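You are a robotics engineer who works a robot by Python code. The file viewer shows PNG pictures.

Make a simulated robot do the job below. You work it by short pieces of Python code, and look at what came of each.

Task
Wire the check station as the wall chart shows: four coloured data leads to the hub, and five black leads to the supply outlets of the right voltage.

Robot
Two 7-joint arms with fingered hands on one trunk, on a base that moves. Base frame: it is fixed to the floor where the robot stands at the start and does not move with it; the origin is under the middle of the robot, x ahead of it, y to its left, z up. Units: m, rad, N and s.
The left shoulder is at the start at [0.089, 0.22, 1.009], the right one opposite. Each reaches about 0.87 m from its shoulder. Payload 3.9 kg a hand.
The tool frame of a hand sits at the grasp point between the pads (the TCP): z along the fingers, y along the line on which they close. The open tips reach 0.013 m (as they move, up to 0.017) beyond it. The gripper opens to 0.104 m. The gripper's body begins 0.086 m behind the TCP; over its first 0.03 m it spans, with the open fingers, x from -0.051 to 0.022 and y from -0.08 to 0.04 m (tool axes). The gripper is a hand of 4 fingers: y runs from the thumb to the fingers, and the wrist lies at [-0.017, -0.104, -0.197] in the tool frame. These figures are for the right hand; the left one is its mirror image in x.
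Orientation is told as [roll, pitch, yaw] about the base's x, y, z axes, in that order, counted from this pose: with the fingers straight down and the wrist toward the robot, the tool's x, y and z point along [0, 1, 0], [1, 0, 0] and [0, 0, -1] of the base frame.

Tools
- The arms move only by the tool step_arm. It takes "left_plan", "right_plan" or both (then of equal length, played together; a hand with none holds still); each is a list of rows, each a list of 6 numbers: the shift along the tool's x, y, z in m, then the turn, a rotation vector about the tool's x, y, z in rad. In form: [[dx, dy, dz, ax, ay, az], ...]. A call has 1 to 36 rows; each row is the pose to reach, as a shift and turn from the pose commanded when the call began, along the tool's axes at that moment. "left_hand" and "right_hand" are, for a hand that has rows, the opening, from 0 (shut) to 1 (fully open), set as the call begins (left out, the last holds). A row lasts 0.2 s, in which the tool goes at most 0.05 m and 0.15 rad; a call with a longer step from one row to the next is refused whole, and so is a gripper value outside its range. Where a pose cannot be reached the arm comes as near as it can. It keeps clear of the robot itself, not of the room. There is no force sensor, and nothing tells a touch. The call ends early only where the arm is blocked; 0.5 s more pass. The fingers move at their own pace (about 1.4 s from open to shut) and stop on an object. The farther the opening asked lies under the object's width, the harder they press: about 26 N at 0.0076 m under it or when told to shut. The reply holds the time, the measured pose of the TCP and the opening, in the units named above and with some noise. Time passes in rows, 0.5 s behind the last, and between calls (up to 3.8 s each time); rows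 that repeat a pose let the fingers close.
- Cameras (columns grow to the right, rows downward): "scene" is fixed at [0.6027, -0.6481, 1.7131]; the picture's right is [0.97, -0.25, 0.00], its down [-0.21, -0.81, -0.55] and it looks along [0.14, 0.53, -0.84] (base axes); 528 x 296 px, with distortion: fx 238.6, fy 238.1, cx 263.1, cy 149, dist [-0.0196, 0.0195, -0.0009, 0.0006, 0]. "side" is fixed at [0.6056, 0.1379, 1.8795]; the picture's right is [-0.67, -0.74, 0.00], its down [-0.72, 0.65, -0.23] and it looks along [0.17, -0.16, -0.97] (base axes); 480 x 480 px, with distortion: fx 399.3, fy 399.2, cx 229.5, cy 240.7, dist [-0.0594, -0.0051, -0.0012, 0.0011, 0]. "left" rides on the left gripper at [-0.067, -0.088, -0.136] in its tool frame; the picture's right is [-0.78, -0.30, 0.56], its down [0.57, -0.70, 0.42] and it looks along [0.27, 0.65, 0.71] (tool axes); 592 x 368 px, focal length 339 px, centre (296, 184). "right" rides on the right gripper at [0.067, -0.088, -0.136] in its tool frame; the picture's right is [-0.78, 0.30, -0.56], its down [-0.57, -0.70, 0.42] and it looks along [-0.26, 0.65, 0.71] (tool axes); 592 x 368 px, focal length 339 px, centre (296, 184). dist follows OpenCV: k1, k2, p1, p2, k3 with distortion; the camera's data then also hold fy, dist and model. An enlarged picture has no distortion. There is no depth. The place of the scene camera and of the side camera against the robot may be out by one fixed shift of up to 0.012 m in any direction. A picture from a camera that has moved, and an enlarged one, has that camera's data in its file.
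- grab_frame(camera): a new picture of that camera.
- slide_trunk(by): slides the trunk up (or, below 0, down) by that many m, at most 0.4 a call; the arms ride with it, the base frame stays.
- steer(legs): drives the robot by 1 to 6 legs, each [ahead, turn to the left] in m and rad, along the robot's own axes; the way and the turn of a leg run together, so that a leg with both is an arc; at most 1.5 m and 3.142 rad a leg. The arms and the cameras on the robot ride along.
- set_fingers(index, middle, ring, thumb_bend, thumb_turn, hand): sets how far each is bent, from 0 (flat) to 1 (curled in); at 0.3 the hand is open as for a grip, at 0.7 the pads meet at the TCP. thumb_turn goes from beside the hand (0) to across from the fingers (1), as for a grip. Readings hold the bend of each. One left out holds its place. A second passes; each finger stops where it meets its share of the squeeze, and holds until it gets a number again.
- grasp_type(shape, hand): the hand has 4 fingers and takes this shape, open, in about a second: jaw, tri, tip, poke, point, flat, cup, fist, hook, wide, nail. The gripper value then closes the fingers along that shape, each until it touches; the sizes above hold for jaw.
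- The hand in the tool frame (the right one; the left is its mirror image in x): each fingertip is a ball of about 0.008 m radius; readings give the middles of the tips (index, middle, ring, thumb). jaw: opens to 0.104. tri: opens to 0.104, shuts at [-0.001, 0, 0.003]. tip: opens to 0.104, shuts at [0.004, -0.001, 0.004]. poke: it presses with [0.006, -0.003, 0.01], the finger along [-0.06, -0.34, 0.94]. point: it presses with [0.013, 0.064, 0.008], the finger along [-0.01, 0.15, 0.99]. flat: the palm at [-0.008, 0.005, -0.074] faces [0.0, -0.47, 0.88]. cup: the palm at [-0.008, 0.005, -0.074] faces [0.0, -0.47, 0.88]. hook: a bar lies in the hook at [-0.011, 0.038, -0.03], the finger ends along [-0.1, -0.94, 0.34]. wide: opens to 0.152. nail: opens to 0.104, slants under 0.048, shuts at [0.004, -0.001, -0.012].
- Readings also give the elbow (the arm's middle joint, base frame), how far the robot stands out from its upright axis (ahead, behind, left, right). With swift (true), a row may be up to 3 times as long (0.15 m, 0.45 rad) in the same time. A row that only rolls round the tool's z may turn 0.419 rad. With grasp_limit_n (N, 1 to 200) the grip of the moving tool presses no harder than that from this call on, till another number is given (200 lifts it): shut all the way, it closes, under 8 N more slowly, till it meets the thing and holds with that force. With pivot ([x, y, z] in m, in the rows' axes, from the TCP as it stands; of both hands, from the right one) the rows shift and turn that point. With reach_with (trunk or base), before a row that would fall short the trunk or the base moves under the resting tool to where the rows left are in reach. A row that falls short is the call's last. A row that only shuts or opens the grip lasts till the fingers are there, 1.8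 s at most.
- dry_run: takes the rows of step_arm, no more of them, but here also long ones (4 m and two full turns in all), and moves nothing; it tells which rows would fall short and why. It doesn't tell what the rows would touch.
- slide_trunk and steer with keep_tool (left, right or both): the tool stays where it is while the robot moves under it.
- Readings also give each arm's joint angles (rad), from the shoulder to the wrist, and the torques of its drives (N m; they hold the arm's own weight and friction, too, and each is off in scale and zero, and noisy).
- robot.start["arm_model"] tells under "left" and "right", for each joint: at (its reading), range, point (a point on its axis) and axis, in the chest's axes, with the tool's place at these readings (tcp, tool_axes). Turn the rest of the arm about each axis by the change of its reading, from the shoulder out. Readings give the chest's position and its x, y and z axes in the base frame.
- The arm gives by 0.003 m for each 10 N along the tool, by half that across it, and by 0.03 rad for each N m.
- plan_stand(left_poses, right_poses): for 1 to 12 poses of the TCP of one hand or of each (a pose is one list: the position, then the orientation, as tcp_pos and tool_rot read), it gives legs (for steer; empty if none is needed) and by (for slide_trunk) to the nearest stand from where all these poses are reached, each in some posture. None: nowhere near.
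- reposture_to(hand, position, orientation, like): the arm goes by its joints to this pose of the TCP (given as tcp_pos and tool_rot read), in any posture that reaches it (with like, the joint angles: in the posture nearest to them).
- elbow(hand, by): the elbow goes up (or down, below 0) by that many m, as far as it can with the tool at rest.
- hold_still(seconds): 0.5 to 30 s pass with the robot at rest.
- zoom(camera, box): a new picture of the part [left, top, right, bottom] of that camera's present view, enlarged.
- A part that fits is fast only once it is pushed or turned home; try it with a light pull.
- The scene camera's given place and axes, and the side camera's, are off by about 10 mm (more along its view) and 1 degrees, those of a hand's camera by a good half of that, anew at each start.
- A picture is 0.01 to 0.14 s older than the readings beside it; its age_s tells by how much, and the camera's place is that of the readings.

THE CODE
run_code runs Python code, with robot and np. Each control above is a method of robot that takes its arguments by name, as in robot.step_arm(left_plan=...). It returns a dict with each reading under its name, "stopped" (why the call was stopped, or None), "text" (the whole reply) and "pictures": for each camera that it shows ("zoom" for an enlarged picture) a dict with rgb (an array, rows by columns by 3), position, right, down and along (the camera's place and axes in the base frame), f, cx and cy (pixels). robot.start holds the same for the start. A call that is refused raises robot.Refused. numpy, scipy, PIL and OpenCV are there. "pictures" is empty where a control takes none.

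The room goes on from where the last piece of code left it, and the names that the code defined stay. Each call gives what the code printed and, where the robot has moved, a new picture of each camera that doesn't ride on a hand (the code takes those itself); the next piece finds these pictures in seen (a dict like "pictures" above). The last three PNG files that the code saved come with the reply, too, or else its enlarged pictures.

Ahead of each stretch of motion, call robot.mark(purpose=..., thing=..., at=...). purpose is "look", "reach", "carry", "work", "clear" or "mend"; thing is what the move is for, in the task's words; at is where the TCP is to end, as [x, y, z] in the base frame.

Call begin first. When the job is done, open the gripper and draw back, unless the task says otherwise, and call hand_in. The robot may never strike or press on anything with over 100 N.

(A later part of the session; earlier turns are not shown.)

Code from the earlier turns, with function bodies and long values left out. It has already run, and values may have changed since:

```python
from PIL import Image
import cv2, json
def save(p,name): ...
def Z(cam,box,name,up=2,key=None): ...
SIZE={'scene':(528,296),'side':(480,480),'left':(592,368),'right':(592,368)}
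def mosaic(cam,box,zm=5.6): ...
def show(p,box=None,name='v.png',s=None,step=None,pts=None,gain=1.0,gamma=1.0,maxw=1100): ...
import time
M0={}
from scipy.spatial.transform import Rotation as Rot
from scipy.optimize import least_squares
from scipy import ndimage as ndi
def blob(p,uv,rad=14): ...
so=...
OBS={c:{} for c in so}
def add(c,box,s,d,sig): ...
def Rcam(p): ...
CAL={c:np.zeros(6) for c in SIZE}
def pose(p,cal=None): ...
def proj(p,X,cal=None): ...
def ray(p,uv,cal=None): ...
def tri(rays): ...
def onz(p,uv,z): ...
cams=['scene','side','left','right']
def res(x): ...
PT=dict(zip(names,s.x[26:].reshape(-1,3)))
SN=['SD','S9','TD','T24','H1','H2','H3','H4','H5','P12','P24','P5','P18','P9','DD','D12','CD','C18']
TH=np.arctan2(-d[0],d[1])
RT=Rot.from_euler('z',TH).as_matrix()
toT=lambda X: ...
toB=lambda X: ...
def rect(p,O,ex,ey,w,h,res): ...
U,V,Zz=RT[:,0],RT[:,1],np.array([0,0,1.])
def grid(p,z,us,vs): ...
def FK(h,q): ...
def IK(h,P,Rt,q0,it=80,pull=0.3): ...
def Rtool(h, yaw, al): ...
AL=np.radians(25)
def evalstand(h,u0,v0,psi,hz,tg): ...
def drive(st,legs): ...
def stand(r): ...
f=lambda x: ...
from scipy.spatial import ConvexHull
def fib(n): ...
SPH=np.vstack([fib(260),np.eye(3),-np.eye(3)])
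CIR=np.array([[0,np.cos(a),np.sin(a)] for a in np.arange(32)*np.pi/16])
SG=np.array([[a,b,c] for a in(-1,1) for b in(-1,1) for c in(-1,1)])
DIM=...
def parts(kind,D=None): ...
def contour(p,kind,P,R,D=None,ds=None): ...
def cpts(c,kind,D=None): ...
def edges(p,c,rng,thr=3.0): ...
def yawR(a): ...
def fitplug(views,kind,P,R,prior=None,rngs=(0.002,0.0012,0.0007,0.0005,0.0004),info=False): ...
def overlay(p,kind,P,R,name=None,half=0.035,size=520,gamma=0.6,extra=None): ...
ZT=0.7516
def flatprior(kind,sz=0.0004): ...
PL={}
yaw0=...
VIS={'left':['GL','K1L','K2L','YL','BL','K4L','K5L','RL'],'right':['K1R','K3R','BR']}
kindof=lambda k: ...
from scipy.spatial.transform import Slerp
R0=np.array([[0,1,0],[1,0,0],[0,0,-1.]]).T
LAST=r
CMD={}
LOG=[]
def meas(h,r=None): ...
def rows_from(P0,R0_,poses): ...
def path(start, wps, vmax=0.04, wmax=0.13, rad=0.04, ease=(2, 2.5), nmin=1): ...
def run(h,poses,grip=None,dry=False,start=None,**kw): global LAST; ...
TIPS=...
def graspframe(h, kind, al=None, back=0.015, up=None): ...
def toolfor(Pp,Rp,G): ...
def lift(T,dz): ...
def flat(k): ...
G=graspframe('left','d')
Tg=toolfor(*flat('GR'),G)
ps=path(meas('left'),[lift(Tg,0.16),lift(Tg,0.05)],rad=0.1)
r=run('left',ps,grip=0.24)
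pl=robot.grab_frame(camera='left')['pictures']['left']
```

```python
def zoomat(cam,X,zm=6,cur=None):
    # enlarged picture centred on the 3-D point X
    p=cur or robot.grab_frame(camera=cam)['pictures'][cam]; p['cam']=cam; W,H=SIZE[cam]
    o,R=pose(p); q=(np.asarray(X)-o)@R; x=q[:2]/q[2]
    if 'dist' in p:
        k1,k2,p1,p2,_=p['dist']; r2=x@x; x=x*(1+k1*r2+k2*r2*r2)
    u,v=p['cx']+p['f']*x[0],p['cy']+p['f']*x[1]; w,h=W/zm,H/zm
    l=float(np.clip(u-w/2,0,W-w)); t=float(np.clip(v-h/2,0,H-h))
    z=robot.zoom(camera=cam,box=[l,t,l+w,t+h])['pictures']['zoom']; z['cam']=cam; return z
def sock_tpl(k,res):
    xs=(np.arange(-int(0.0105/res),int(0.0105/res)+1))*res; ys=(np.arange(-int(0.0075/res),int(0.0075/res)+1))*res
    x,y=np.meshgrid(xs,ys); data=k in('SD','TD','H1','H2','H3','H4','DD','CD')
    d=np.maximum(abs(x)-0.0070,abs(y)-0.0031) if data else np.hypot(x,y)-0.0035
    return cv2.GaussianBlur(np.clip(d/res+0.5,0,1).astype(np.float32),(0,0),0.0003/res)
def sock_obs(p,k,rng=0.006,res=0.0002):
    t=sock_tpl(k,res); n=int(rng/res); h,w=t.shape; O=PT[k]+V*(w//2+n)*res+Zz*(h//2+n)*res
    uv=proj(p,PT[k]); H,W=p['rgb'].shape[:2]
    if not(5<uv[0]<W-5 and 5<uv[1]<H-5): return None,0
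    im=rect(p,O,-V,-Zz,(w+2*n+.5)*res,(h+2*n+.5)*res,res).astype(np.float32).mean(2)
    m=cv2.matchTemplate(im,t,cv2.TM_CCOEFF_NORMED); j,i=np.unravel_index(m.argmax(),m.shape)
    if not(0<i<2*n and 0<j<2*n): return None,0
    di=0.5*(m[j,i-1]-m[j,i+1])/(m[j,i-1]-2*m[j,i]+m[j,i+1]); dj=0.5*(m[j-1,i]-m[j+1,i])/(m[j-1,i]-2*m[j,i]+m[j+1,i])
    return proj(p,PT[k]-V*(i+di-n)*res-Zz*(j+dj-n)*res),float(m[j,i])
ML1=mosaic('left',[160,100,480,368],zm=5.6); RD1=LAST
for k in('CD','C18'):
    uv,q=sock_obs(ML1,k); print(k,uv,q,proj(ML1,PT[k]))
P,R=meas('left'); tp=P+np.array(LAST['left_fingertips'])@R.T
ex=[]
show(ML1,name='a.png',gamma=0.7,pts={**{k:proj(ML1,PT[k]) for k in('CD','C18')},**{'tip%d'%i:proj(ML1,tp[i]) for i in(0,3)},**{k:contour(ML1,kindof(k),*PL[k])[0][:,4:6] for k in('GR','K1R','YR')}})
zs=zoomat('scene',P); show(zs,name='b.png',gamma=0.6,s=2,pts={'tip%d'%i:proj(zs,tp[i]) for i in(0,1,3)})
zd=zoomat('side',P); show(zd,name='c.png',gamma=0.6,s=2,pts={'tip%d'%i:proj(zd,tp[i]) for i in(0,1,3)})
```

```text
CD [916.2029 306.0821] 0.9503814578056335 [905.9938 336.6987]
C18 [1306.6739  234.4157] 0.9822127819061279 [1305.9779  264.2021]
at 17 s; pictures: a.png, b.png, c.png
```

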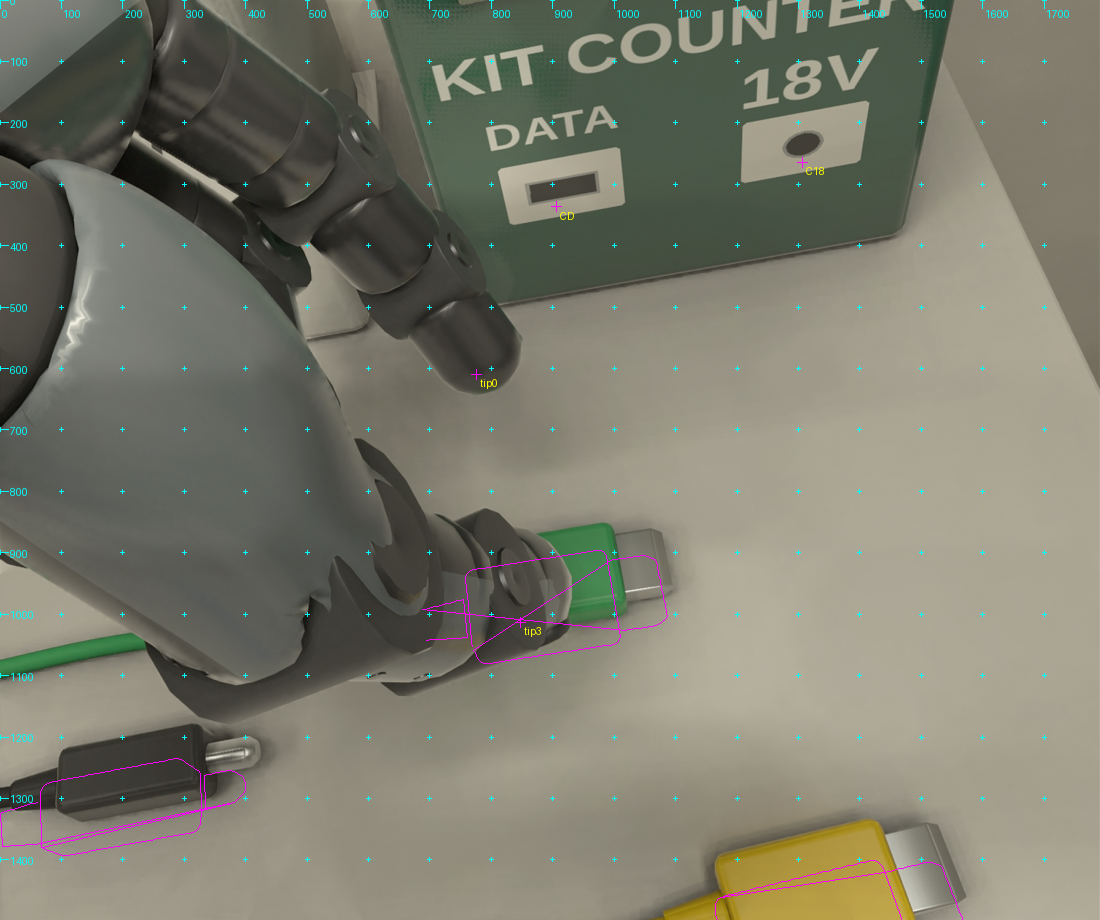

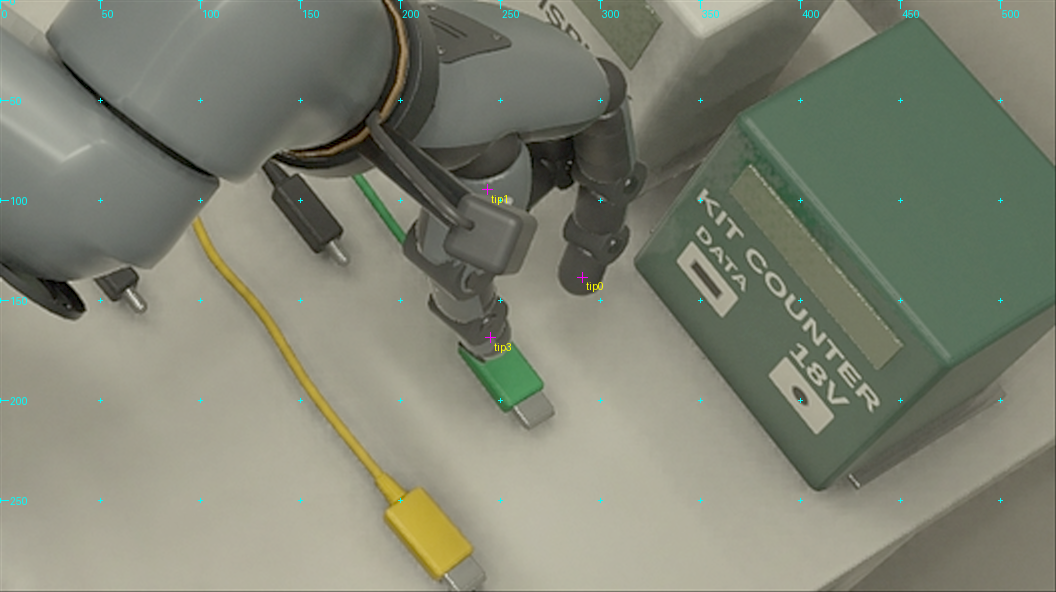

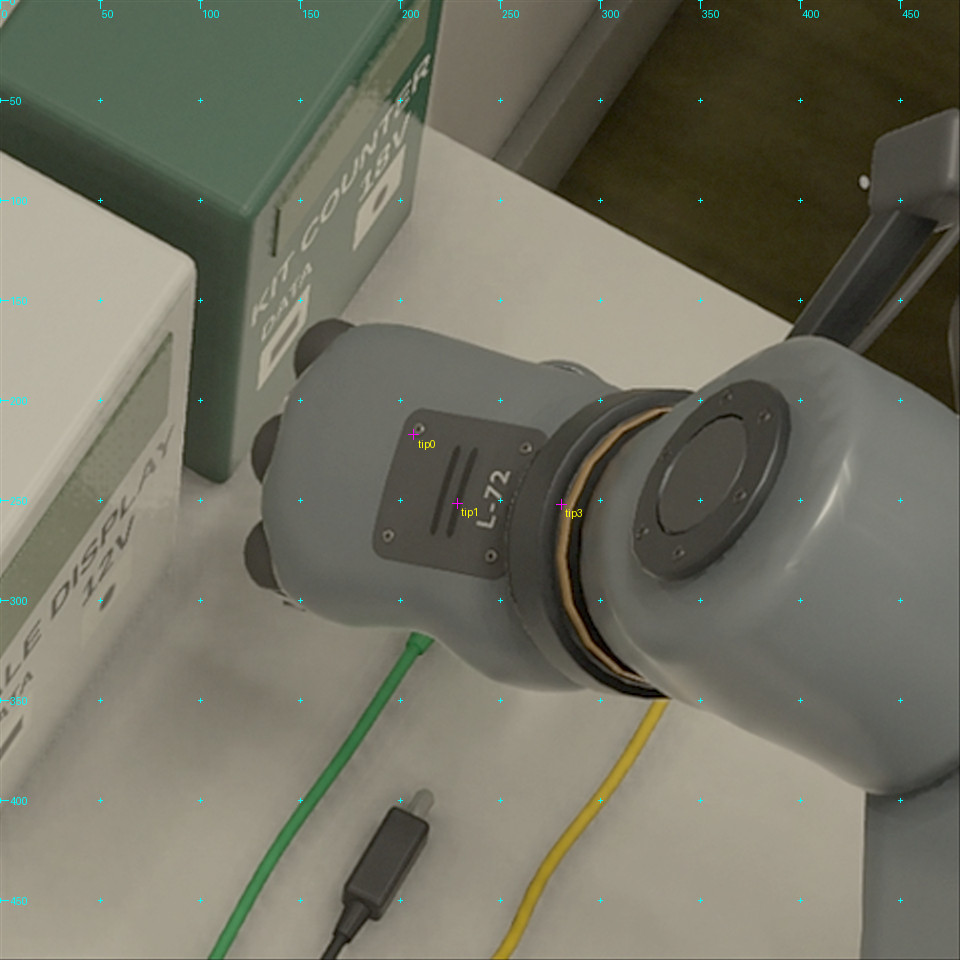

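```python
def ballfit(p,uv,X,a0,a1,rng=None):
    # circle fit to the fingertip outline between image angles a0..a1 (deg)
    sc=p['f']/np.linalg.norm(X-pose(p)[0]); rr=0.008*sc; uv=np.array(uv,float); a=np.radians(np.linspace(a0,a1,40)); n=np.c_[np.cos(a),np.sin(a)]
    for rg in (0.002,0.0012,0.0008):
        c=np.zeros((40,8)); c[:,4:6]=uv+rr*n; c[:,6:8]=n; e,ok=edges(p,c,max(2,rg*sc))
        s=least_squares(lambda x:np.r_[np.linalg.norm(e[ok]-x[:2],axis=1)-x[2]],np.r_[uv,rr],loss='cauchy',f_scale=max(0.5,0.0002*sc)); uv=s.x[:2]; rr=s.x[2]
    return uv,rr/sc,e[ok]
uv1,r1,e1=ballfit(ML1,(765,560),tp[0],-10,150); print(uv1,r1)
uv2,r2,e2=ballfit(zs,(290.5,136),tp[0],10,190); print(uv2,r2)
show(ML1,box=[620,440,900,680],name='a.png',gamma=0.6,pts=list(e1)+[uv1]); show(zs,box=[220,100,330,190],name='b.png',gamma=0.6,pts=list(e2[::3])+[uv2])
```

```text
[774.6886 568.2484] 0.007116782751068289
[290.2407 136.3931] 0.008168941404141733
at 17 s; pictures: a.png, b.png
```

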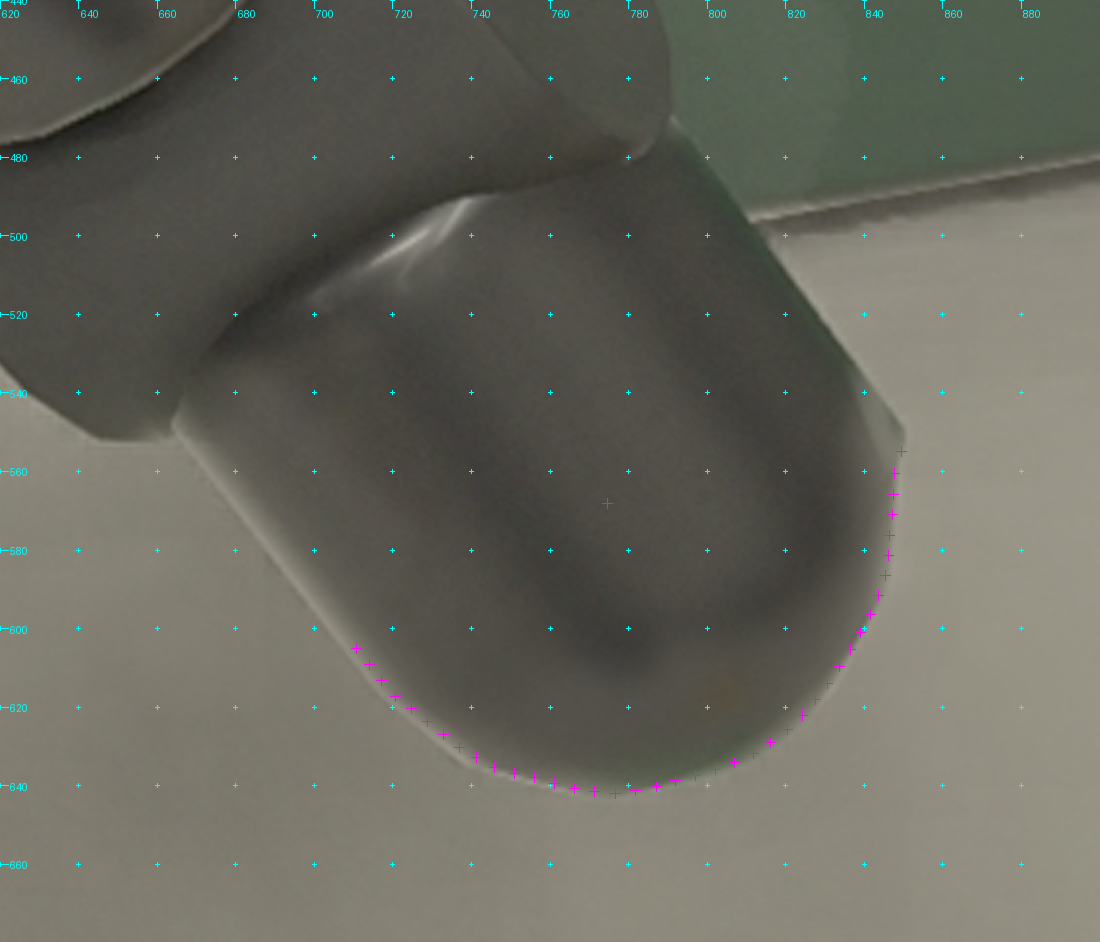

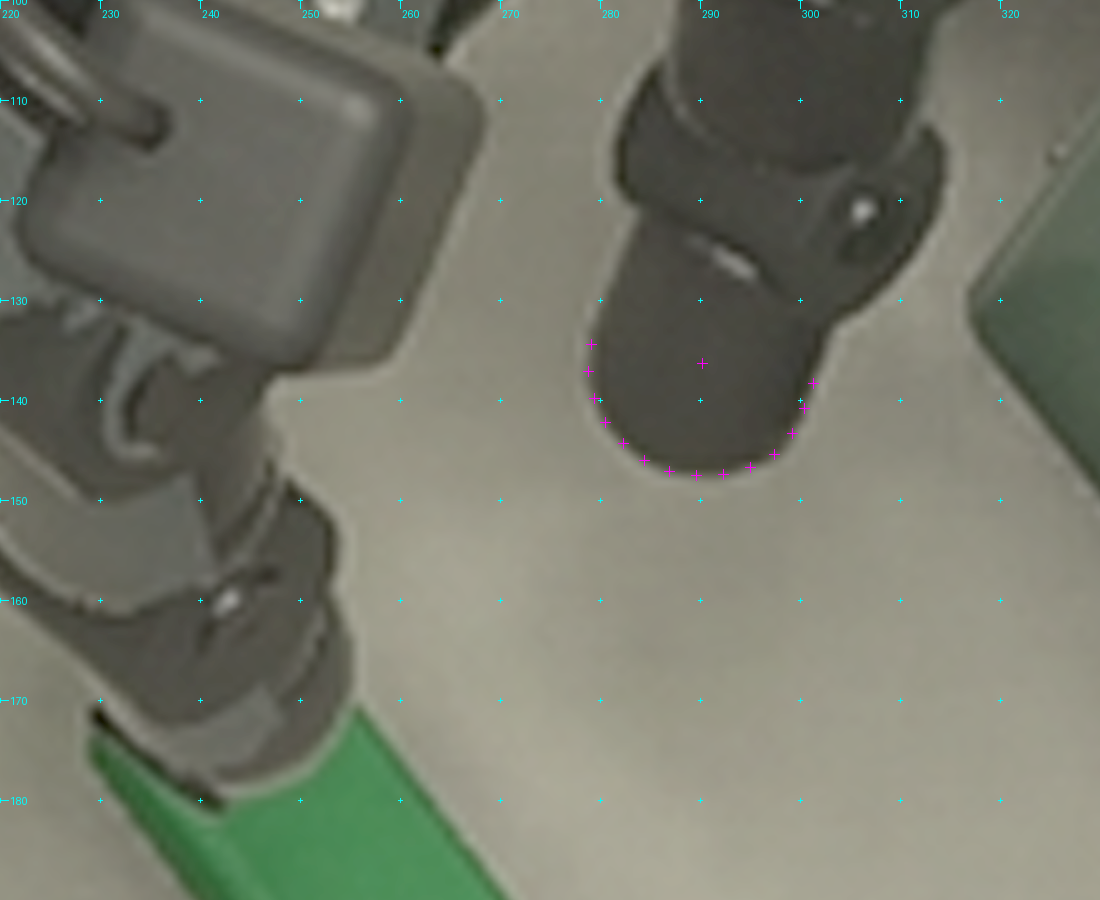

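```python
VIEWS=[]   # dict(p, socks{k:uv}, plugs[list of instance names], tips[(X,uv)], stand)
for c in cams:
    p=M0[c]; sk={}
    for k in so[c]:
        uv,q=sock_obs(p,k,rng=0.002); 
        sk[k]=uv if q>0.6 else OBS[c][k][0]
    pls=[k for k in yaw0 if (c=='scene' or (c=='side' and k!='K5L') or k in VIS.get(c,[]))]
    VIEWS.append(dict(p=p,socks=sk,plugs=pls,tips=[],stand=0))
VIEWS.append(dict(p=ML1,socks={k:sock_obs(ML1,k)[0] for k in('CD','C18')},plugs=[],tips=[(tp[0],uv1)],stand=1,rough=[('K1R',[0.0092,0,0],(421,1223))]))
VIEWS.append(dict(p=zs,socks={},plugs=[],tips=[(tp[0],uv2)],stand=1))
INST={k:np.r_[PL[k][0][:2],np.arctan2(PL[k][1][1,0],PL[k][1][0,0])] for k in yaw0}
SV=np.array([toT(PT[k])[1] for k in SN]); UF=0.90605; ZS=0.7903
def instpose(k,x=None,zt=None,H=None):
    x=INST[k] if x is None else x; return np.array([x[0],x[1],(ZT if zt is None else zt)+(DIM[kindof(k)][2] if H is None else H)/2]),yawR(x[2])
DIM0={k:v.copy() for k,v in DIM.items()}
def BA(rg=0.0008,dims=True,verbose=True):
    global TH,RT,U,V,UF,ZS,ZT,SV
    E=[]
    for vw in VIEWS:
        for k in vw['plugs']:
            c,sc=contour(vw['p'],kindof(k),*instpose(k)); e,ok=edges(vw['p'],c,max(1.5,rg*sc))
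            if ok.sum()>5: E.append((vw,k,c[ok],e[ok],max(0.5,0.00008*sc)))
    ik=sorted({e[1] for e in E}|{q[0] for vw in VIEWS for q in vw.get('rough',[])})
    x0=np.r_[np.concatenate([CAL[c] for c in cams]),TH,UF,ZS,ZT,SV,DIM['d'],DIM['k'],np.concatenate([INST[k] for k in ik])]
    cache={}
    def f(x,sep=False):
        cal=dict(zip(cams,x[:24].reshape(4,6))); th,uf,zs_,zt=x[24:28]; sv=x[28:46]; D={'d':x[46:58],'k':x[58:70]}; I=dict(zip(ik,x[70:].reshape(-1,3)))
        S=dict(zip(SN,np.c_[np.full(18,uf),sv,np.full(18,zs_)]@yawR(th).T)); r=[]; rs=[]
        ps={id(vw):pose(vw['p'],cal[vw['p']['cam']]) for vw in VIEWS}
        def pj(vw,X):
            o,R=ps[id(vw)]; p=vw['p']; q=(X-o)@R; return np.array([p['cx'],p['cy']])+p['f']*q[...,:2]/q[...,2:3], p['f']/q[...,2]
        for i,vw in enumerate(VIEWS):
            for k,uv in vw['socks'].items():
                q,sc=pj(vw,S[k]); r.append((q-uv)/max(0.25,0.00008*sc)); rs.append((i,k,(q-uv)/sc*1e3))
            for X,uv in vw['tips']:
                q,sc=pj(vw,X); r.append((q-uv)/(0.0006*sc)); rs.append((i,'tip',(q-uv)/sc*1e3))
            for k,X,uv in vw.get('rough',[]):
                P,R=instpose(k,I[k],zt,D[kindof(k)][2]); q,sc=pj(vw,P+R@X); r.append((q-uv)/(0.0005*sc))
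        key=x[46:70].tobytes()
        if key not in cache: cache[key]=[cpts(c,kindof(k),D[kindof(k)]) for vw,k,c,e,sg in E]
        for (vw,k,c,e,sg),X in zip(E,cache[key]):
            P,R=instpose(k,I[k],zt,D[kindof(k)][2]); q,sc=pj(vw,P+X@R.T); d=((q-e)*c[:,6:8]).sum(1)/sg
            r.append(0.25*np.sign(d)*1.5*np.sqrt(np.log1p((d/1.5)**2)))
        for i,c in enumerate(cams):
            s=(0.011,0.012) if i<2 else (0.004,0.007); r+= [cal[c][:3]/s[0],cal[c][3:]/s[1]]
        r+=[(D[k]-DIM0[k])/(0.0004 if dims else 1e-6) for k in 'dk']
        return (np.concatenate(r),rs) if sep else np.concatenate(r)
    x=x0.copy()
    for it in range(6):
        r0=f(x); J=np.array([(f(x+1e-6*e)-r0)/1e-6 for e in np.eye(len(x))]).T
        dx=np.linalg.solve(J.T@J+1e-2*np.eye(len(x)),-J.T@r0); st=1
        while (f(x+st*dx)**2).sum()>(r0**2).sum() and st>0.01: st/=2
        x+=st*dx
        if np.abs(st*dx[:46]).max()<2e-5: break
    sd=np.sqrt(np.diag(np.linalg.inv(J.T@J+1e-2*np.eye(len(x)))))
    for i,c in enumerate(cams): CAL[c]=x[6*i:6*i+6].copy()
    TH,UF,ZS,ZT=x[24:28]; SV=x[28:46].copy(); DIM['d']=x[46:58].copy(); DIM['k']=x[58:70].copy(); RT=yawR(TH); U,V=RT[:,0],RT[:,1]
    for k,v in zip(SN,SV): PT[k]=toB([UF,v,ZS])
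    for k,v in zip(ik,x[70:].reshape(-1,3)): INST[k]=v.copy()
    if verbose:
        r,rs=f(x,True); print('cost',(r**2).sum(),len(r),'TH',np.degrees(TH),'UF ZS ZT',x[25:28],'sd',sd[24:28]); print(SV)
        for i,c in enumerate(cams): print(c,CAL[c],sd[6*i:6*i+6])
        print(DIM['d']*1e3,DIM['k']*1e3); print([(i,k,np.round(d,2).tolist()) for i,k,d in rs if i>3 or np.abs(d).max()>0.35])
toT=lambda X: np.asarray(X)@RT
toB=lambda X: np.asarray(X)@RT.T
t0=time.time(); BA(dims=False); print(time.time()-t0)
show(ML1,name='a.png',gamma=0.7,pts={**{k:proj(ML1,PT[k]) for k in('CD','C18')},**{'tip%d'%i:proj(ML1,tp[i]) for i in(0,3)},**{k:contour(ML1,kindof(k),*instpose(k))[0][:,4:6] for k in('GR','K1R','YR')}})
```

```text
cost 234.64541827703295 3284 TH 15.467197339243592 UF ZS ZT [0.9062 0.7884 0.749 ] sd [0.001  0.0015 0.002  0.002 ]
[ 0.1514  0.1036  0.0168 -0.031  -0.1198 -0.1507 -0.1816 -0.2125 -0.2434 -0.2993 -0.3302 -0.3612 -0.3921 -0.4231 -0.5119 -0.5598 -0.6467 -0.6944]
scene [ 0.0058  0.0118 -0.0102  0.0006 -0.0081 -0.0077] [0.0017 0.0014 0.0022 0.0011 0.0015 0.001 ]
side [0.0068 0.0025 0.0105 0.0037 0.0056 0.007 ] [0.0026 0.0015 0.002  0.0012 0.0019 0.001 ]
left [ 0.001   0.0079 -0.0014 -0.0012 -0.0039  0.0036] [0.0005 0.0005 0.0024 0.0011 0.0009 0.0007]
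right [ 0.0015 -0.0008 -0.0042  0.0071  0.0035 -0.0003] [0.0017 0.0011 0.0019 0.0014 0.0012 0.0009]
[27.     16.0001  9.      1.6     9.     12.      4.5    10.      3.6     2.7     2.      0.8   ] [27.     11.0001 11.      1.8     9.2     5.5     5.5    10.      3.7     2.7     2.      1.3   ]
[(4, 'CD', [-0.08, 0.03]), (4, 'C18', [0.08, -0.04]), (4, 'tip', [-0.1, 0.15]), (5, 'tip', [-0.56, 0.34])]
6.296501159667969
at 17 s; pictures: a.png
```

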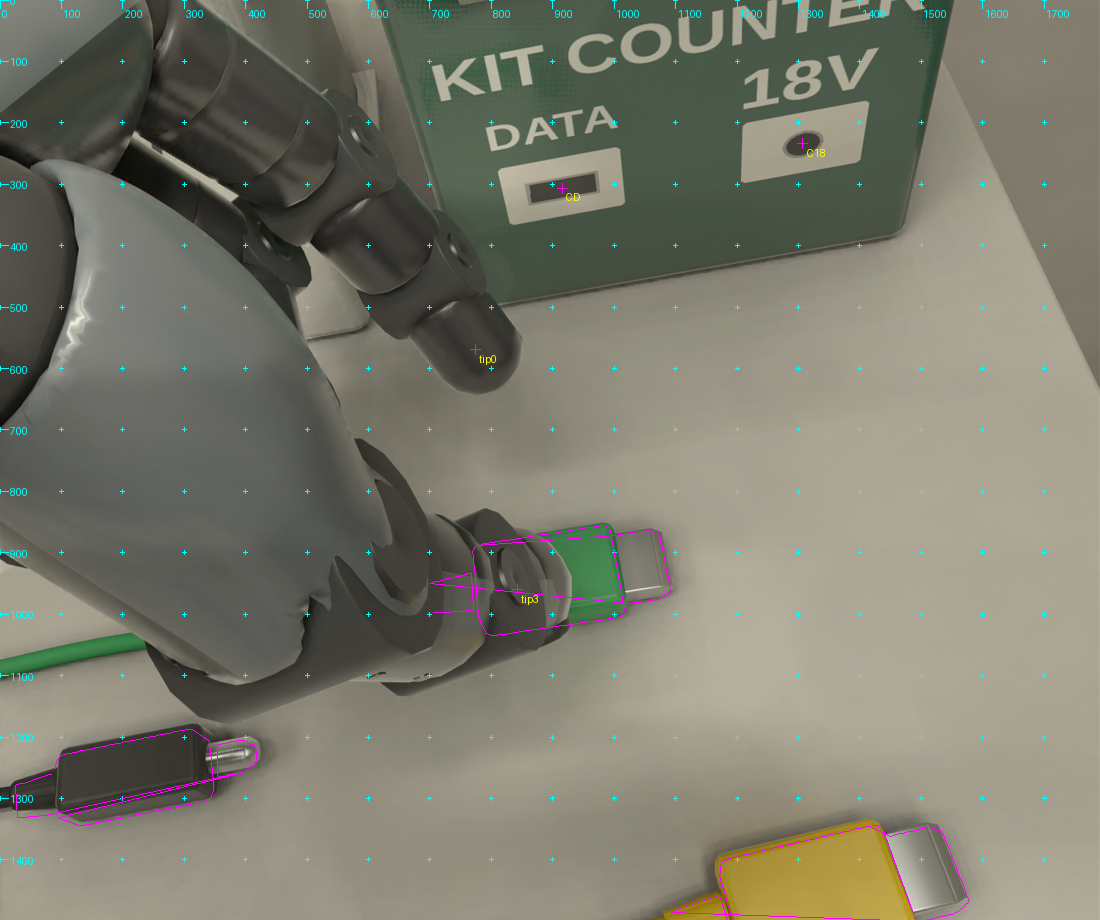

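```python
def polymask(p,*polys):
    m=np.zeros(p['rgb'].shape[:2],np.uint8)
    for q in polys: cv2.fillPoly(m,[np.array(q,np.int32)],1)
    p['mask']=m>0
polymask(ML1,[(0,0),(600,700),(800,820),(885,855),(940,920),(935,1040),(660,1150),(360,1180),(0,900)])
VIEWS[4]['plugs']=['GR','K1R','YR']; VIEWS[4]['rough']=[]
BA(rg=0.001,verbose=False); BA(rg=0.0006)
Image.fromarray(np.vstack([np.hstack([overlay(ML1,kindof(k),*instpose(k),half=0.028) for k in('GR','K1R')]),np.hstack([overlay(ML1,'d',*instpose('YR'),half=0.028),overlay(M0['left'],'k',*instpose('K5L'),half=0.028)])])).save('a.png')
print(toT(instpose('GR')[0]),np.degrees(INST['GR'][2]-TH))
```

```text
cost 119.00449965622424 4475 TH 15.430836670324139 UF ZS ZT [0.9083 0.7851 0.7452] sd [0.0008 0.0014 0.002  0.0019]
[ 0.154   0.1061  0.0191 -0.0289 -0.1179 -0.1488 -0.1798 -0.2108 -0.2418 -0.2978 -0.3288 -0.3598 -0.3908 -0.4218 -0.5108 -0.5588 -0.6458 -0.6938]
scene [ 0.0058  0.0141 -0.0081  0.0021 -0.0073 -0.008 ] [0.0014 0.0013 0.0021 0.001  0.0012 0.0008]
side [0.0038 0.0013 0.0108 0.0019 0.0066 0.0071] [0.0021 0.0013 0.0019 0.001  0.0013 0.0007]
left [ 0.0008  0.0081  0.0001 -0.0039 -0.0041  0.0038] [0.0005 0.0005 0.0022 0.0007 0.0008 0.0006]
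right [-0.0002  0.0002 -0.0024  0.0081  0.0027 -0.    ] [0.0016 0.0009 0.0018 0.0011 0.001  0.0007]
[27.507  16.8722  8.8641  1.8522  8.9967 11.7894  4.6153 10.0008  3.6732  2.7032  1.9043  0.7527] [27.5508 11.7216 10.9214  1.8748  9.3455  5.4258  5.5     9.9944  3.7137  2.6227  1.77    1.1439]
[(4, 'CD', [-0.02, -0.02]), (4, 'C18', [0.01, -0.05]), (4, 'tip', [0.09, -0.46]), (5, 'tip', [-0.71, -0.0])]
[ 0.842  -0.6438  0.7497] -89.84506184427224
at 17 s; pictures: a.png
```

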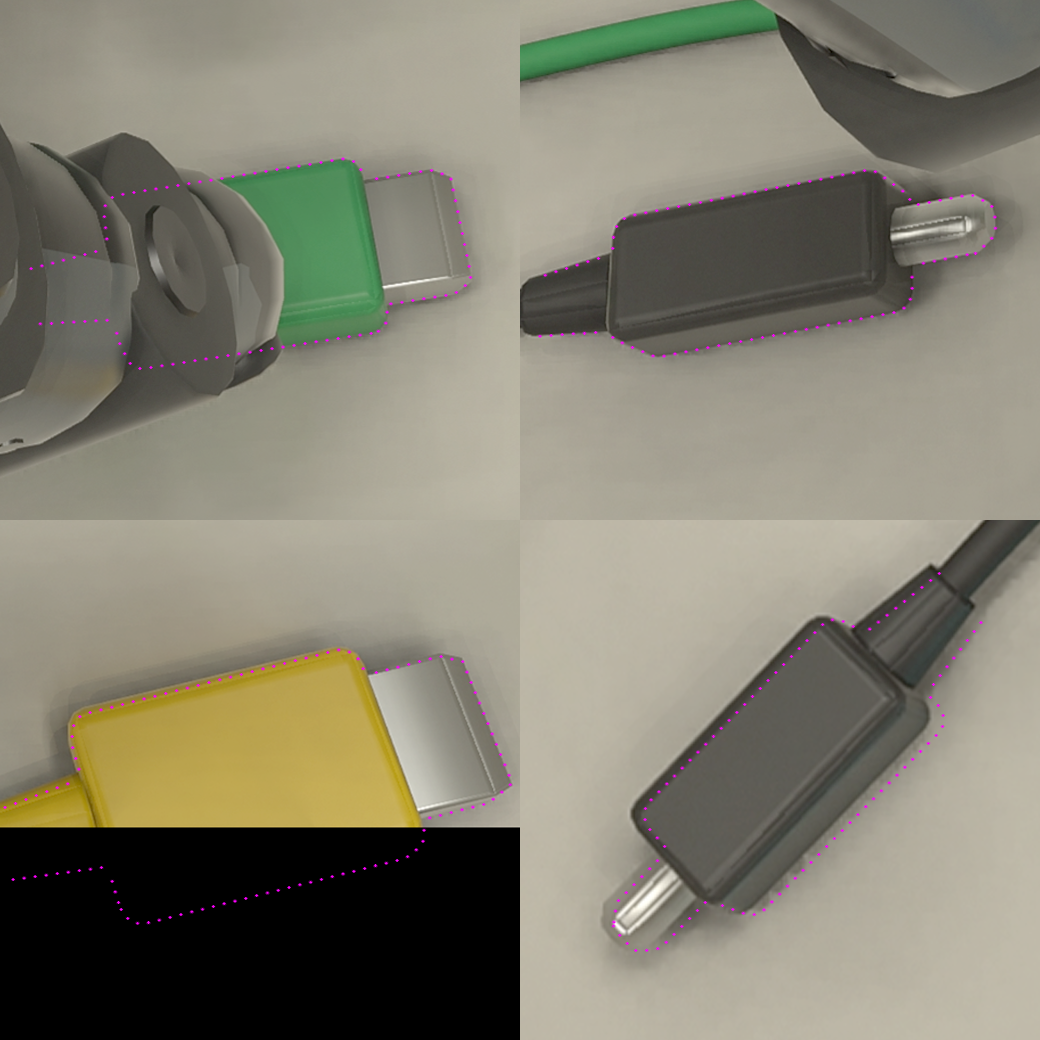

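```python
TIPS={'d':(np.array([0.0074,0.0148,0.0039]),np.array([0.0003,-0.0160,0.0028])),'k':(np.array([0.0072,0.0122,0.004]),np.array([0.0003,-0.0134,0.0029]))}
RB=0.0076
def graspframe(h,kind,al=None,back=0.016,up=None):
    al=AL if al is None else al; m=np.array([1 if h=='right' else -1,1,1]); a,b=TIPS[kind][0]*m,TIPS[kind][1]*m
    g=(a-b)/np.linalg.norm(a-b); z=np.array([0,0,1.]); z-=g*(g@z); z/=np.linalg.norm(z); e=np.cross(g,z)*m[0]
    d=np.cos(al)*e+np.sin(al)*z; n=np.sin(al)*e-np.cos(al)*z; Rp=np.array([d,np.cross(n,d),n]).T
    up=RB-DIM[kind][2]/2 if up is None else up
    return (a+b)/2+back*d-up*n,Rp
G=graspframe('left','d'); Tg=toolfor(*instpose('GR'),G)
r=run('left',path(meas('left'),[lift(Tg,0.008)],vmax=0.02))
def tipsW(h,r=None):
    r=r or LAST; P,R=meas(h,r); return P+np.array(r[h+'_fingertips'])@R.T
tp=tipsW('left'); print(toT(tp[[0,3]]))
ML2=mosaic('left',[255,60,500,330],zm=5.6)
for k in('CD','C18'):
    uv,q=sock_obs(ML2,k); print(k,uv,q,proj(ML2,PT[k]))
show(ML2,name='a.png',gamma=0.7,pts={**{k:proj(ML2,PT[k]) for k in('CD','C18')},**{'tip%d'%i:proj(ML2,tp[i]) for i in(0,3)},**{k:contour(ML2,kindof(k),*instpose(k))[0][:,4:6] for k in('GR',)}})
zs=zoomat('scene',tp[0]); show(zs,name='b.png',gamma=0.6,s=2,pts={'tip%d'%i:proj(zs,tp[i]) for i in(0,1,3)})
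```

```text
[left] rows 5 stopped None t 18.8 err(uvz) mm [-0.6  0.4  0.2] rot mrad [-5.  3. -2.] w 0.0222 q [ 0.26  0.83 -0.77  1.63  0.16 -0.84  1.8 ]
[[ 0.8618 -0.6267  0.7608]
 [ 0.8206 -0.6286  0.7616]]
CD [348.5343 255.203 ] 0.9815065264701843 [339.4885 263.9396]
C18 [822.9183 164.764 ] 0.9780840873718262 [811.5974 174.2015]
at 19 s; pictures: scene, side, a.png, b.png
```

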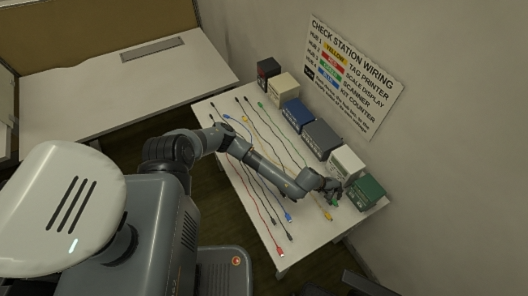

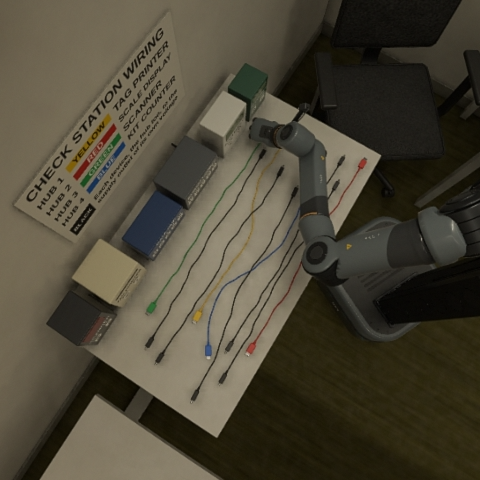

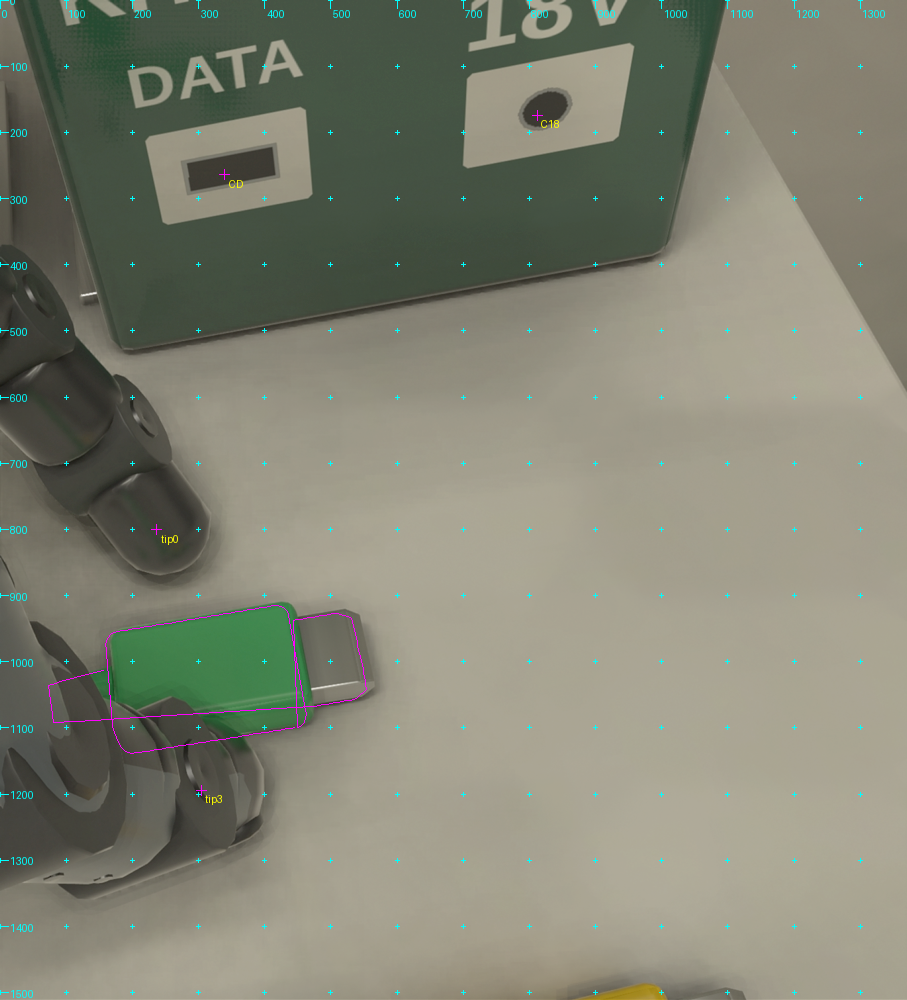

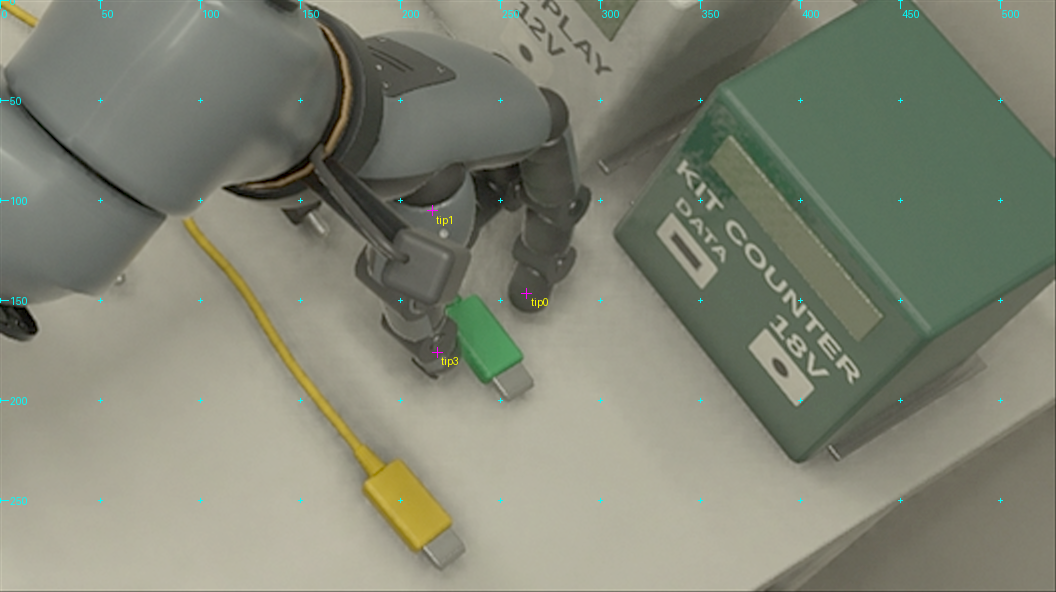

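```python
def pose(p,cal=None,dv=None):
    c=CAL[p['cam']] if cal is None else cal
    dv=p.get('dv') if dv is None else dv
    if dv is not None: c=c+dv
    if 'Rn' not in p: p['Rn']=Rcam(p)
    R=p['Rn']; return p['position']+R@c[:3], R@cv2.Rodrigues(np.array(c[3:6],float))[0]
SDV=np.array([0.00025]*3+[0.001]*3)
def BA(rg=0.0008,dims=True,verbose=True,last=4):
    global TH,RT,U,V,UF,ZS,ZT,SV
    E=[]
    for vw in VIEWS:
        for k in vw['plugs']:
            c,sc=contour(vw['p'],kindof(k),*instpose(k)); e,ok=edges(vw['p'],c,max(1.5,rg*sc))
            if ok.sum()>5: E.append((vw,k,c[ok],e[ok],max(0.5,0.00008*sc)))
    ik=sorted({e[1] for e in E}); hv=[vw for vw in VIEWS if vw['p']['cam'] in('left','right')]
    n1=70+3*len(ik)
    x0=np.r_[np.concatenate([CAL[c] for c in cams]),TH,UF,ZS,ZT,SV,DIM['d'],DIM['k'],np.concatenate([INST[k] for k in ik]),np.concatenate([vw['p'].get('dv',np.zeros(6)) for vw in hv])]
    cache={}
    def f(x,sep=False):
        cal=dict(zip(cams,x[:24].reshape(4,6))); th,uf,zs_,zt=x[24:28]; sv=x[28:46]; D={'d':x[46:58],'k':x[58:70]}; I=dict(zip(ik,x[70:n1].reshape(-1,3)))
        dv={id(vw):d for vw,d in zip(hv,x[n1:].reshape(-1,6))}
        S=dict(zip(SN,np.c_[np.full(18,uf),sv,np.full(18,zs_)]@yawR(th).T)); r=[]; rs=[]
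        ps={id(vw):pose(vw['p'],cal[vw['p']['cam']],dv.get(id(vw))) for vw in VIEWS}
        def pj(vw,X):
            o,R=ps[id(vw)]; p=vw['p']; q=(X-o)@R; return np.array([p['cx'],p['cy']])+p['f']*q[...,:2]/q[...,2:3], p['f']/q[...,2]
        for i,vw in enumerate(VIEWS):
            for k,uv in vw['socks'].items():
                q,sc=pj(vw,S[k]); r.append((q-uv)/max(0.25,0.00006*sc)); rs.append((i,k,(q-uv)/sc*1e3))
            for X,uv in vw['tips']:
                q,sc=pj(vw,X); r.append((q-uv)/(0.0008*sc)); rs.append((i,'tip',(q-uv)/sc*1e3))
        key=x[46:70].tobytes()
        if key not in cache: cache[key]=[cpts(c,kindof(k),D[kindof(k)]) for vw,k,c,e,sg in E]
        for (vw,k,c,e,sg),X in zip(E,cache[key]):
            a=I[k]; ca,sa=np.cos(a[2]),np.sin(a[2]); R=np.array([[ca,-sa,0],[sa,ca,0],[0,0,1]]); P=np.array([a[0],a[1],zt+D[kindof(k)][2]/2])
            q,sc=pj(vw,P+X@R.T); d=((q-e)*c[:,6:8]).sum(1)/sg
            r.append(0.25*np.sign(d)*1.5*np.sqrt(np.log1p((d/1.5)**2)))
        for i,c in enumerate(cams):
            s=(0.011,0.012) if i<2 else (0.005,0.007); r+= [cal[c][:3]/s[0],cal[c][3:]/s[1]]
        r+=[(D[k]-DIM0[k])/(0.0005 if dims else 1e-6) for k in 'dk']
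        r+=[dv[id(vw)]/SDV/vw.get('loose',1) for vw in hv]
        return (np.concatenate(r),rs) if sep else np.concatenate(r)
    x=x0.copy()
    for it in range(8):
        r0=f(x); J=np.array([(f(x+1e-6*e)-r0)/1e-6 for e in np.eye(len(x))]).T
        dx=np.linalg.solve(J.T@J+1e-2*np.eye(len(x)),-J.T@r0); st=1
        while (f(x+st*dx)**2).sum()>(r0**2).sum() and st>0.01: st/=2
        x+=st*dx
        if np.abs(st*dx[:46]).max()<3e-5: break
    sd=np.sqrt(np.diag(np.linalg.inv(J.T@J+1e-2*np.eye(len(x)))))
    for i,c in enumerate(cams): CAL[c]=x[6*i:6*i+6].copy()
    TH,UF,ZS,ZT=x[24:28]; SV=x[28:46].copy(); DIM['d']=x[46:58].copy(); DIM['k']=x[58:70].copy(); RT=yawR(TH); U,V=RT[:,0],RT[:,1]
    for k,v in zip(SN,SV): PT[k]=toB([UF,v,ZS])
    for k,v in zip(ik,x[70:n1].reshape(-1,3)): INST[k]=v.copy()
    for vw,d in zip(hv,x[n1:].reshape(-1,6)): vw['p']['dv']=d.copy()
    if verbose:
        r,rs=f(x,True); print('cost %.0f'%(r**2).sum(),len(r),'TH',np.degrees(TH),'UF ZS ZT',x[25:28],'sd',sd[24:28]); print(SV)
        for i,c in enumerate(cams): print(c,CAL[c],sd[6*i:6*i+6])
        print(np.round(DIM['d']*1e3,1),np.round(DIM['k']*1e3,1)); print([(i,k,np.round(d,2).tolist()) for i,k,d in rs if i>=len(VIEWS)-last or np.abs(d).max()>0.35])
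        for vw in hv: print(np.round(vw['p']['dv']*1e3,1),end=' ')
        print()
DIM0={'d':np.array([27.4,16.8,9,1.3,9,11.8,4.5,10,3.7,2.7,1.9,0.8])*1e-3,'k':np.array([27.4,11.6,11,1.3,9.2,5.5,5.5,10,3.7,2.7,1.9,1.1])*1e-3}
INST['K5L'][:2]=onz(M0['left'],OBS['left']['bK5L'][0],ZT+0.0055)[:2]+0.0374*V[:2]; INST['K5L'][2]=TH+np.radians(91.5)
polymask(ML2,[(0,800),(165,1030),(175,1060),(270,1045),(340,1105),(410,1170),(400,1280),(0,1400)])
uv1,_,_=ballfit(ML2,proj(ML2,tp[0]),tp[0],-10,150); uv2,_,_=ballfit(zs,proj(zs,tp[0]),tp[0],10,190)
VIEWS.append(dict(p=ML2,socks={k:sock_obs(ML2,k)[0] for k in('CD','C18')},plugs=['GR'],tips=[(tp[0],uv1)],stand=1))
VIEWS.append(dict(p=zs,socks={},plugs=[],tips=[(tp[0],uv2)],stand=1))
BA(rg=0.0015,verbose=False); BA(rg=0.0008,verbose=False); BA(rg=0.0005)
print(toT(instpose('GR')[0]),np.degrees(INST['GR'][2]-TH),toT(tp[[0,3]]))
overlay(ML2,'d',*instpose('GR'),half=0.028,size=800,name='a.png');
```

```text
cost 100 4869 TH 15.403088948593298 UF ZS ZT [0.9078 0.786  0.7462] sd [0.0009 0.0016 0.0022 0.0022]
[ 0.1545  0.1066  0.0195 -0.0284 -0.1175 -0.1485 -0.1794 -0.2105 -0.2414 -0.2975 -0.3285 -0.3595 -0.3905 -0.4216 -0.5106 -0.5586 -0.6456 -0.6936]
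scene [ 0.0054  0.0132 -0.0098  0.0017 -0.0075 -0.0073] [0.0015 0.0013 0.0023 0.0009 0.0012 0.0009]
side [0.0041 0.0015 0.0093 0.0021 0.0068 0.0076] [0.0022 0.0013 0.0021 0.001  0.0013 0.0009]
left [ 0.0006  0.0088 -0.0008 -0.0025 -0.0043  0.0038] [0.0005 0.0006 0.0024 0.0014 0.0013 0.001 ]
right [ 0.0003  0.0005 -0.0037  0.0078  0.0028  0.0003] [0.0017 0.0009 0.002  0.0015 0.0014 0.0013]
[27.8 17.   8.9  2.   9.  11.9  4.6 10.   3.7  2.7  1.9  0.8] [27.7 11.8 10.9  2.   9.3  5.4  5.5 10.   3.7  2.6  1.6  1.1]
[(4, 'CD', [-0.01, -0.03]), (4, 'C18', [0.02, -0.02]), (4, 'tip', [-0.06, -0.69]), (5, 'tip', [-0.57, -0.16]), (6, 'CD', [0.0, 0.02]), (6, 'C18', [-0.01, 0.02]), (6, 'tip', [0.28, -0.18]), (7, 'tip', [-0.61, 0.43])]
[ 0.   0.   0.1  0.  -0.   0.3] [ 0.   0.  -0.   0.2  0.1  0. ] [ 0.2 -0.2 -0.4  0.6  0.9 -0.6] [-0.3  0.2  0.3 -0.7 -1.   0.3] 
[ 0.8415 -0.6437  0.7506] -89.67023423193734 [[ 0.8621 -0.6263  0.7608]
 [ 0.8209 -0.6282  0.7616]]
at 19 s; pictures: a.png
```

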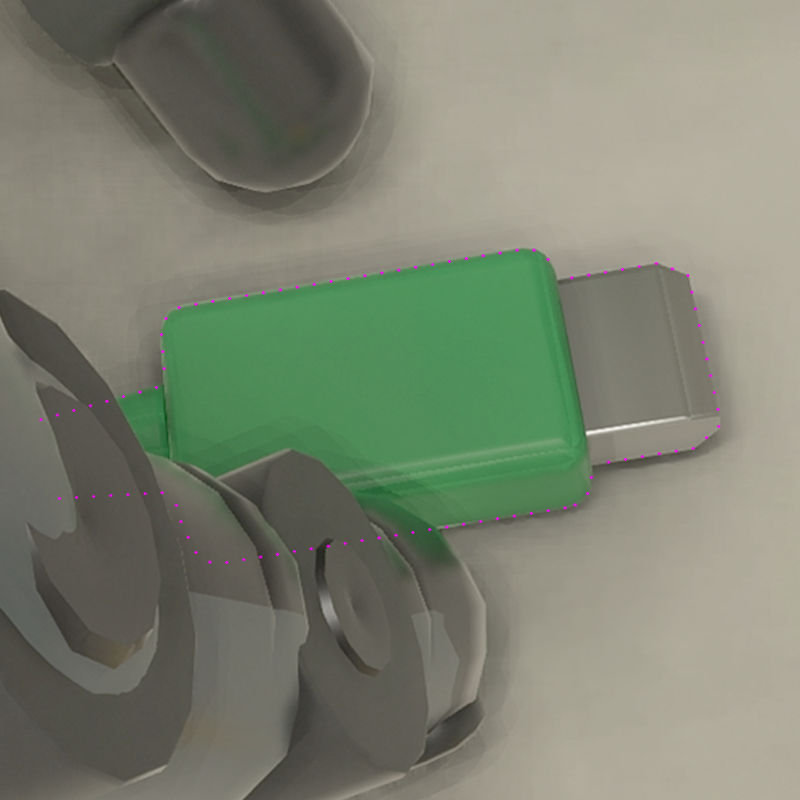

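```python
G=graspframe('left','d'); Tg=toolfor(*instpose('GR'),G); tq0=np.array(LAST['left_joint torques'])
r=run('left',path(meas('left'),[Tg],vmax=0.006,ease=(0.5,1.5)))
tp=tipsW('left'); print(toT(tp[[0,3]]),r['left_fingertips'],r['left_bend'],np.array(r['left_joint torques'])-tq0)
ML3=mosaic('left',[255,60,440,310],zm=5.6)
show(ML3,name='a.png',gamma=0.7,pts={**{k:proj(ML3,PT[k]) for k in('CD','C18')},**{'tip%d'%i:proj(ML3,tp[i]) for i in(0,3)},**{k:contour(ML3,kindof(k),*instpose(k))[0][:,4:6] for k in('GR',)}})
```

```text
[left] rows 3 stopped None t 19.9 err(uvz) mm [ 2.1 -0.2  5.5] rot mrad [-1.  2.  5.] w 0.0261 q [ 0.26  0.82 -0.77  1.61  0.15 -0.85  1.81]
[[ 0.864  -0.627   0.759 ]
 [ 0.8215 -0.6295  0.7602]] [[-0.0077, 0.0195, 0.0039], [0.011, -0.0027, -0.0451], [0.0301, -0.0064, -0.0538], [-0.0004, -0.0224, 0.0023]] [0.61, 0.93, 0.95, 0.59, 1.0] [-4.47 -1.45 -3.8  -2.19  0.71 -0.51 -0.1 ]
at 20 s; pictures: scene, side, a.png
```

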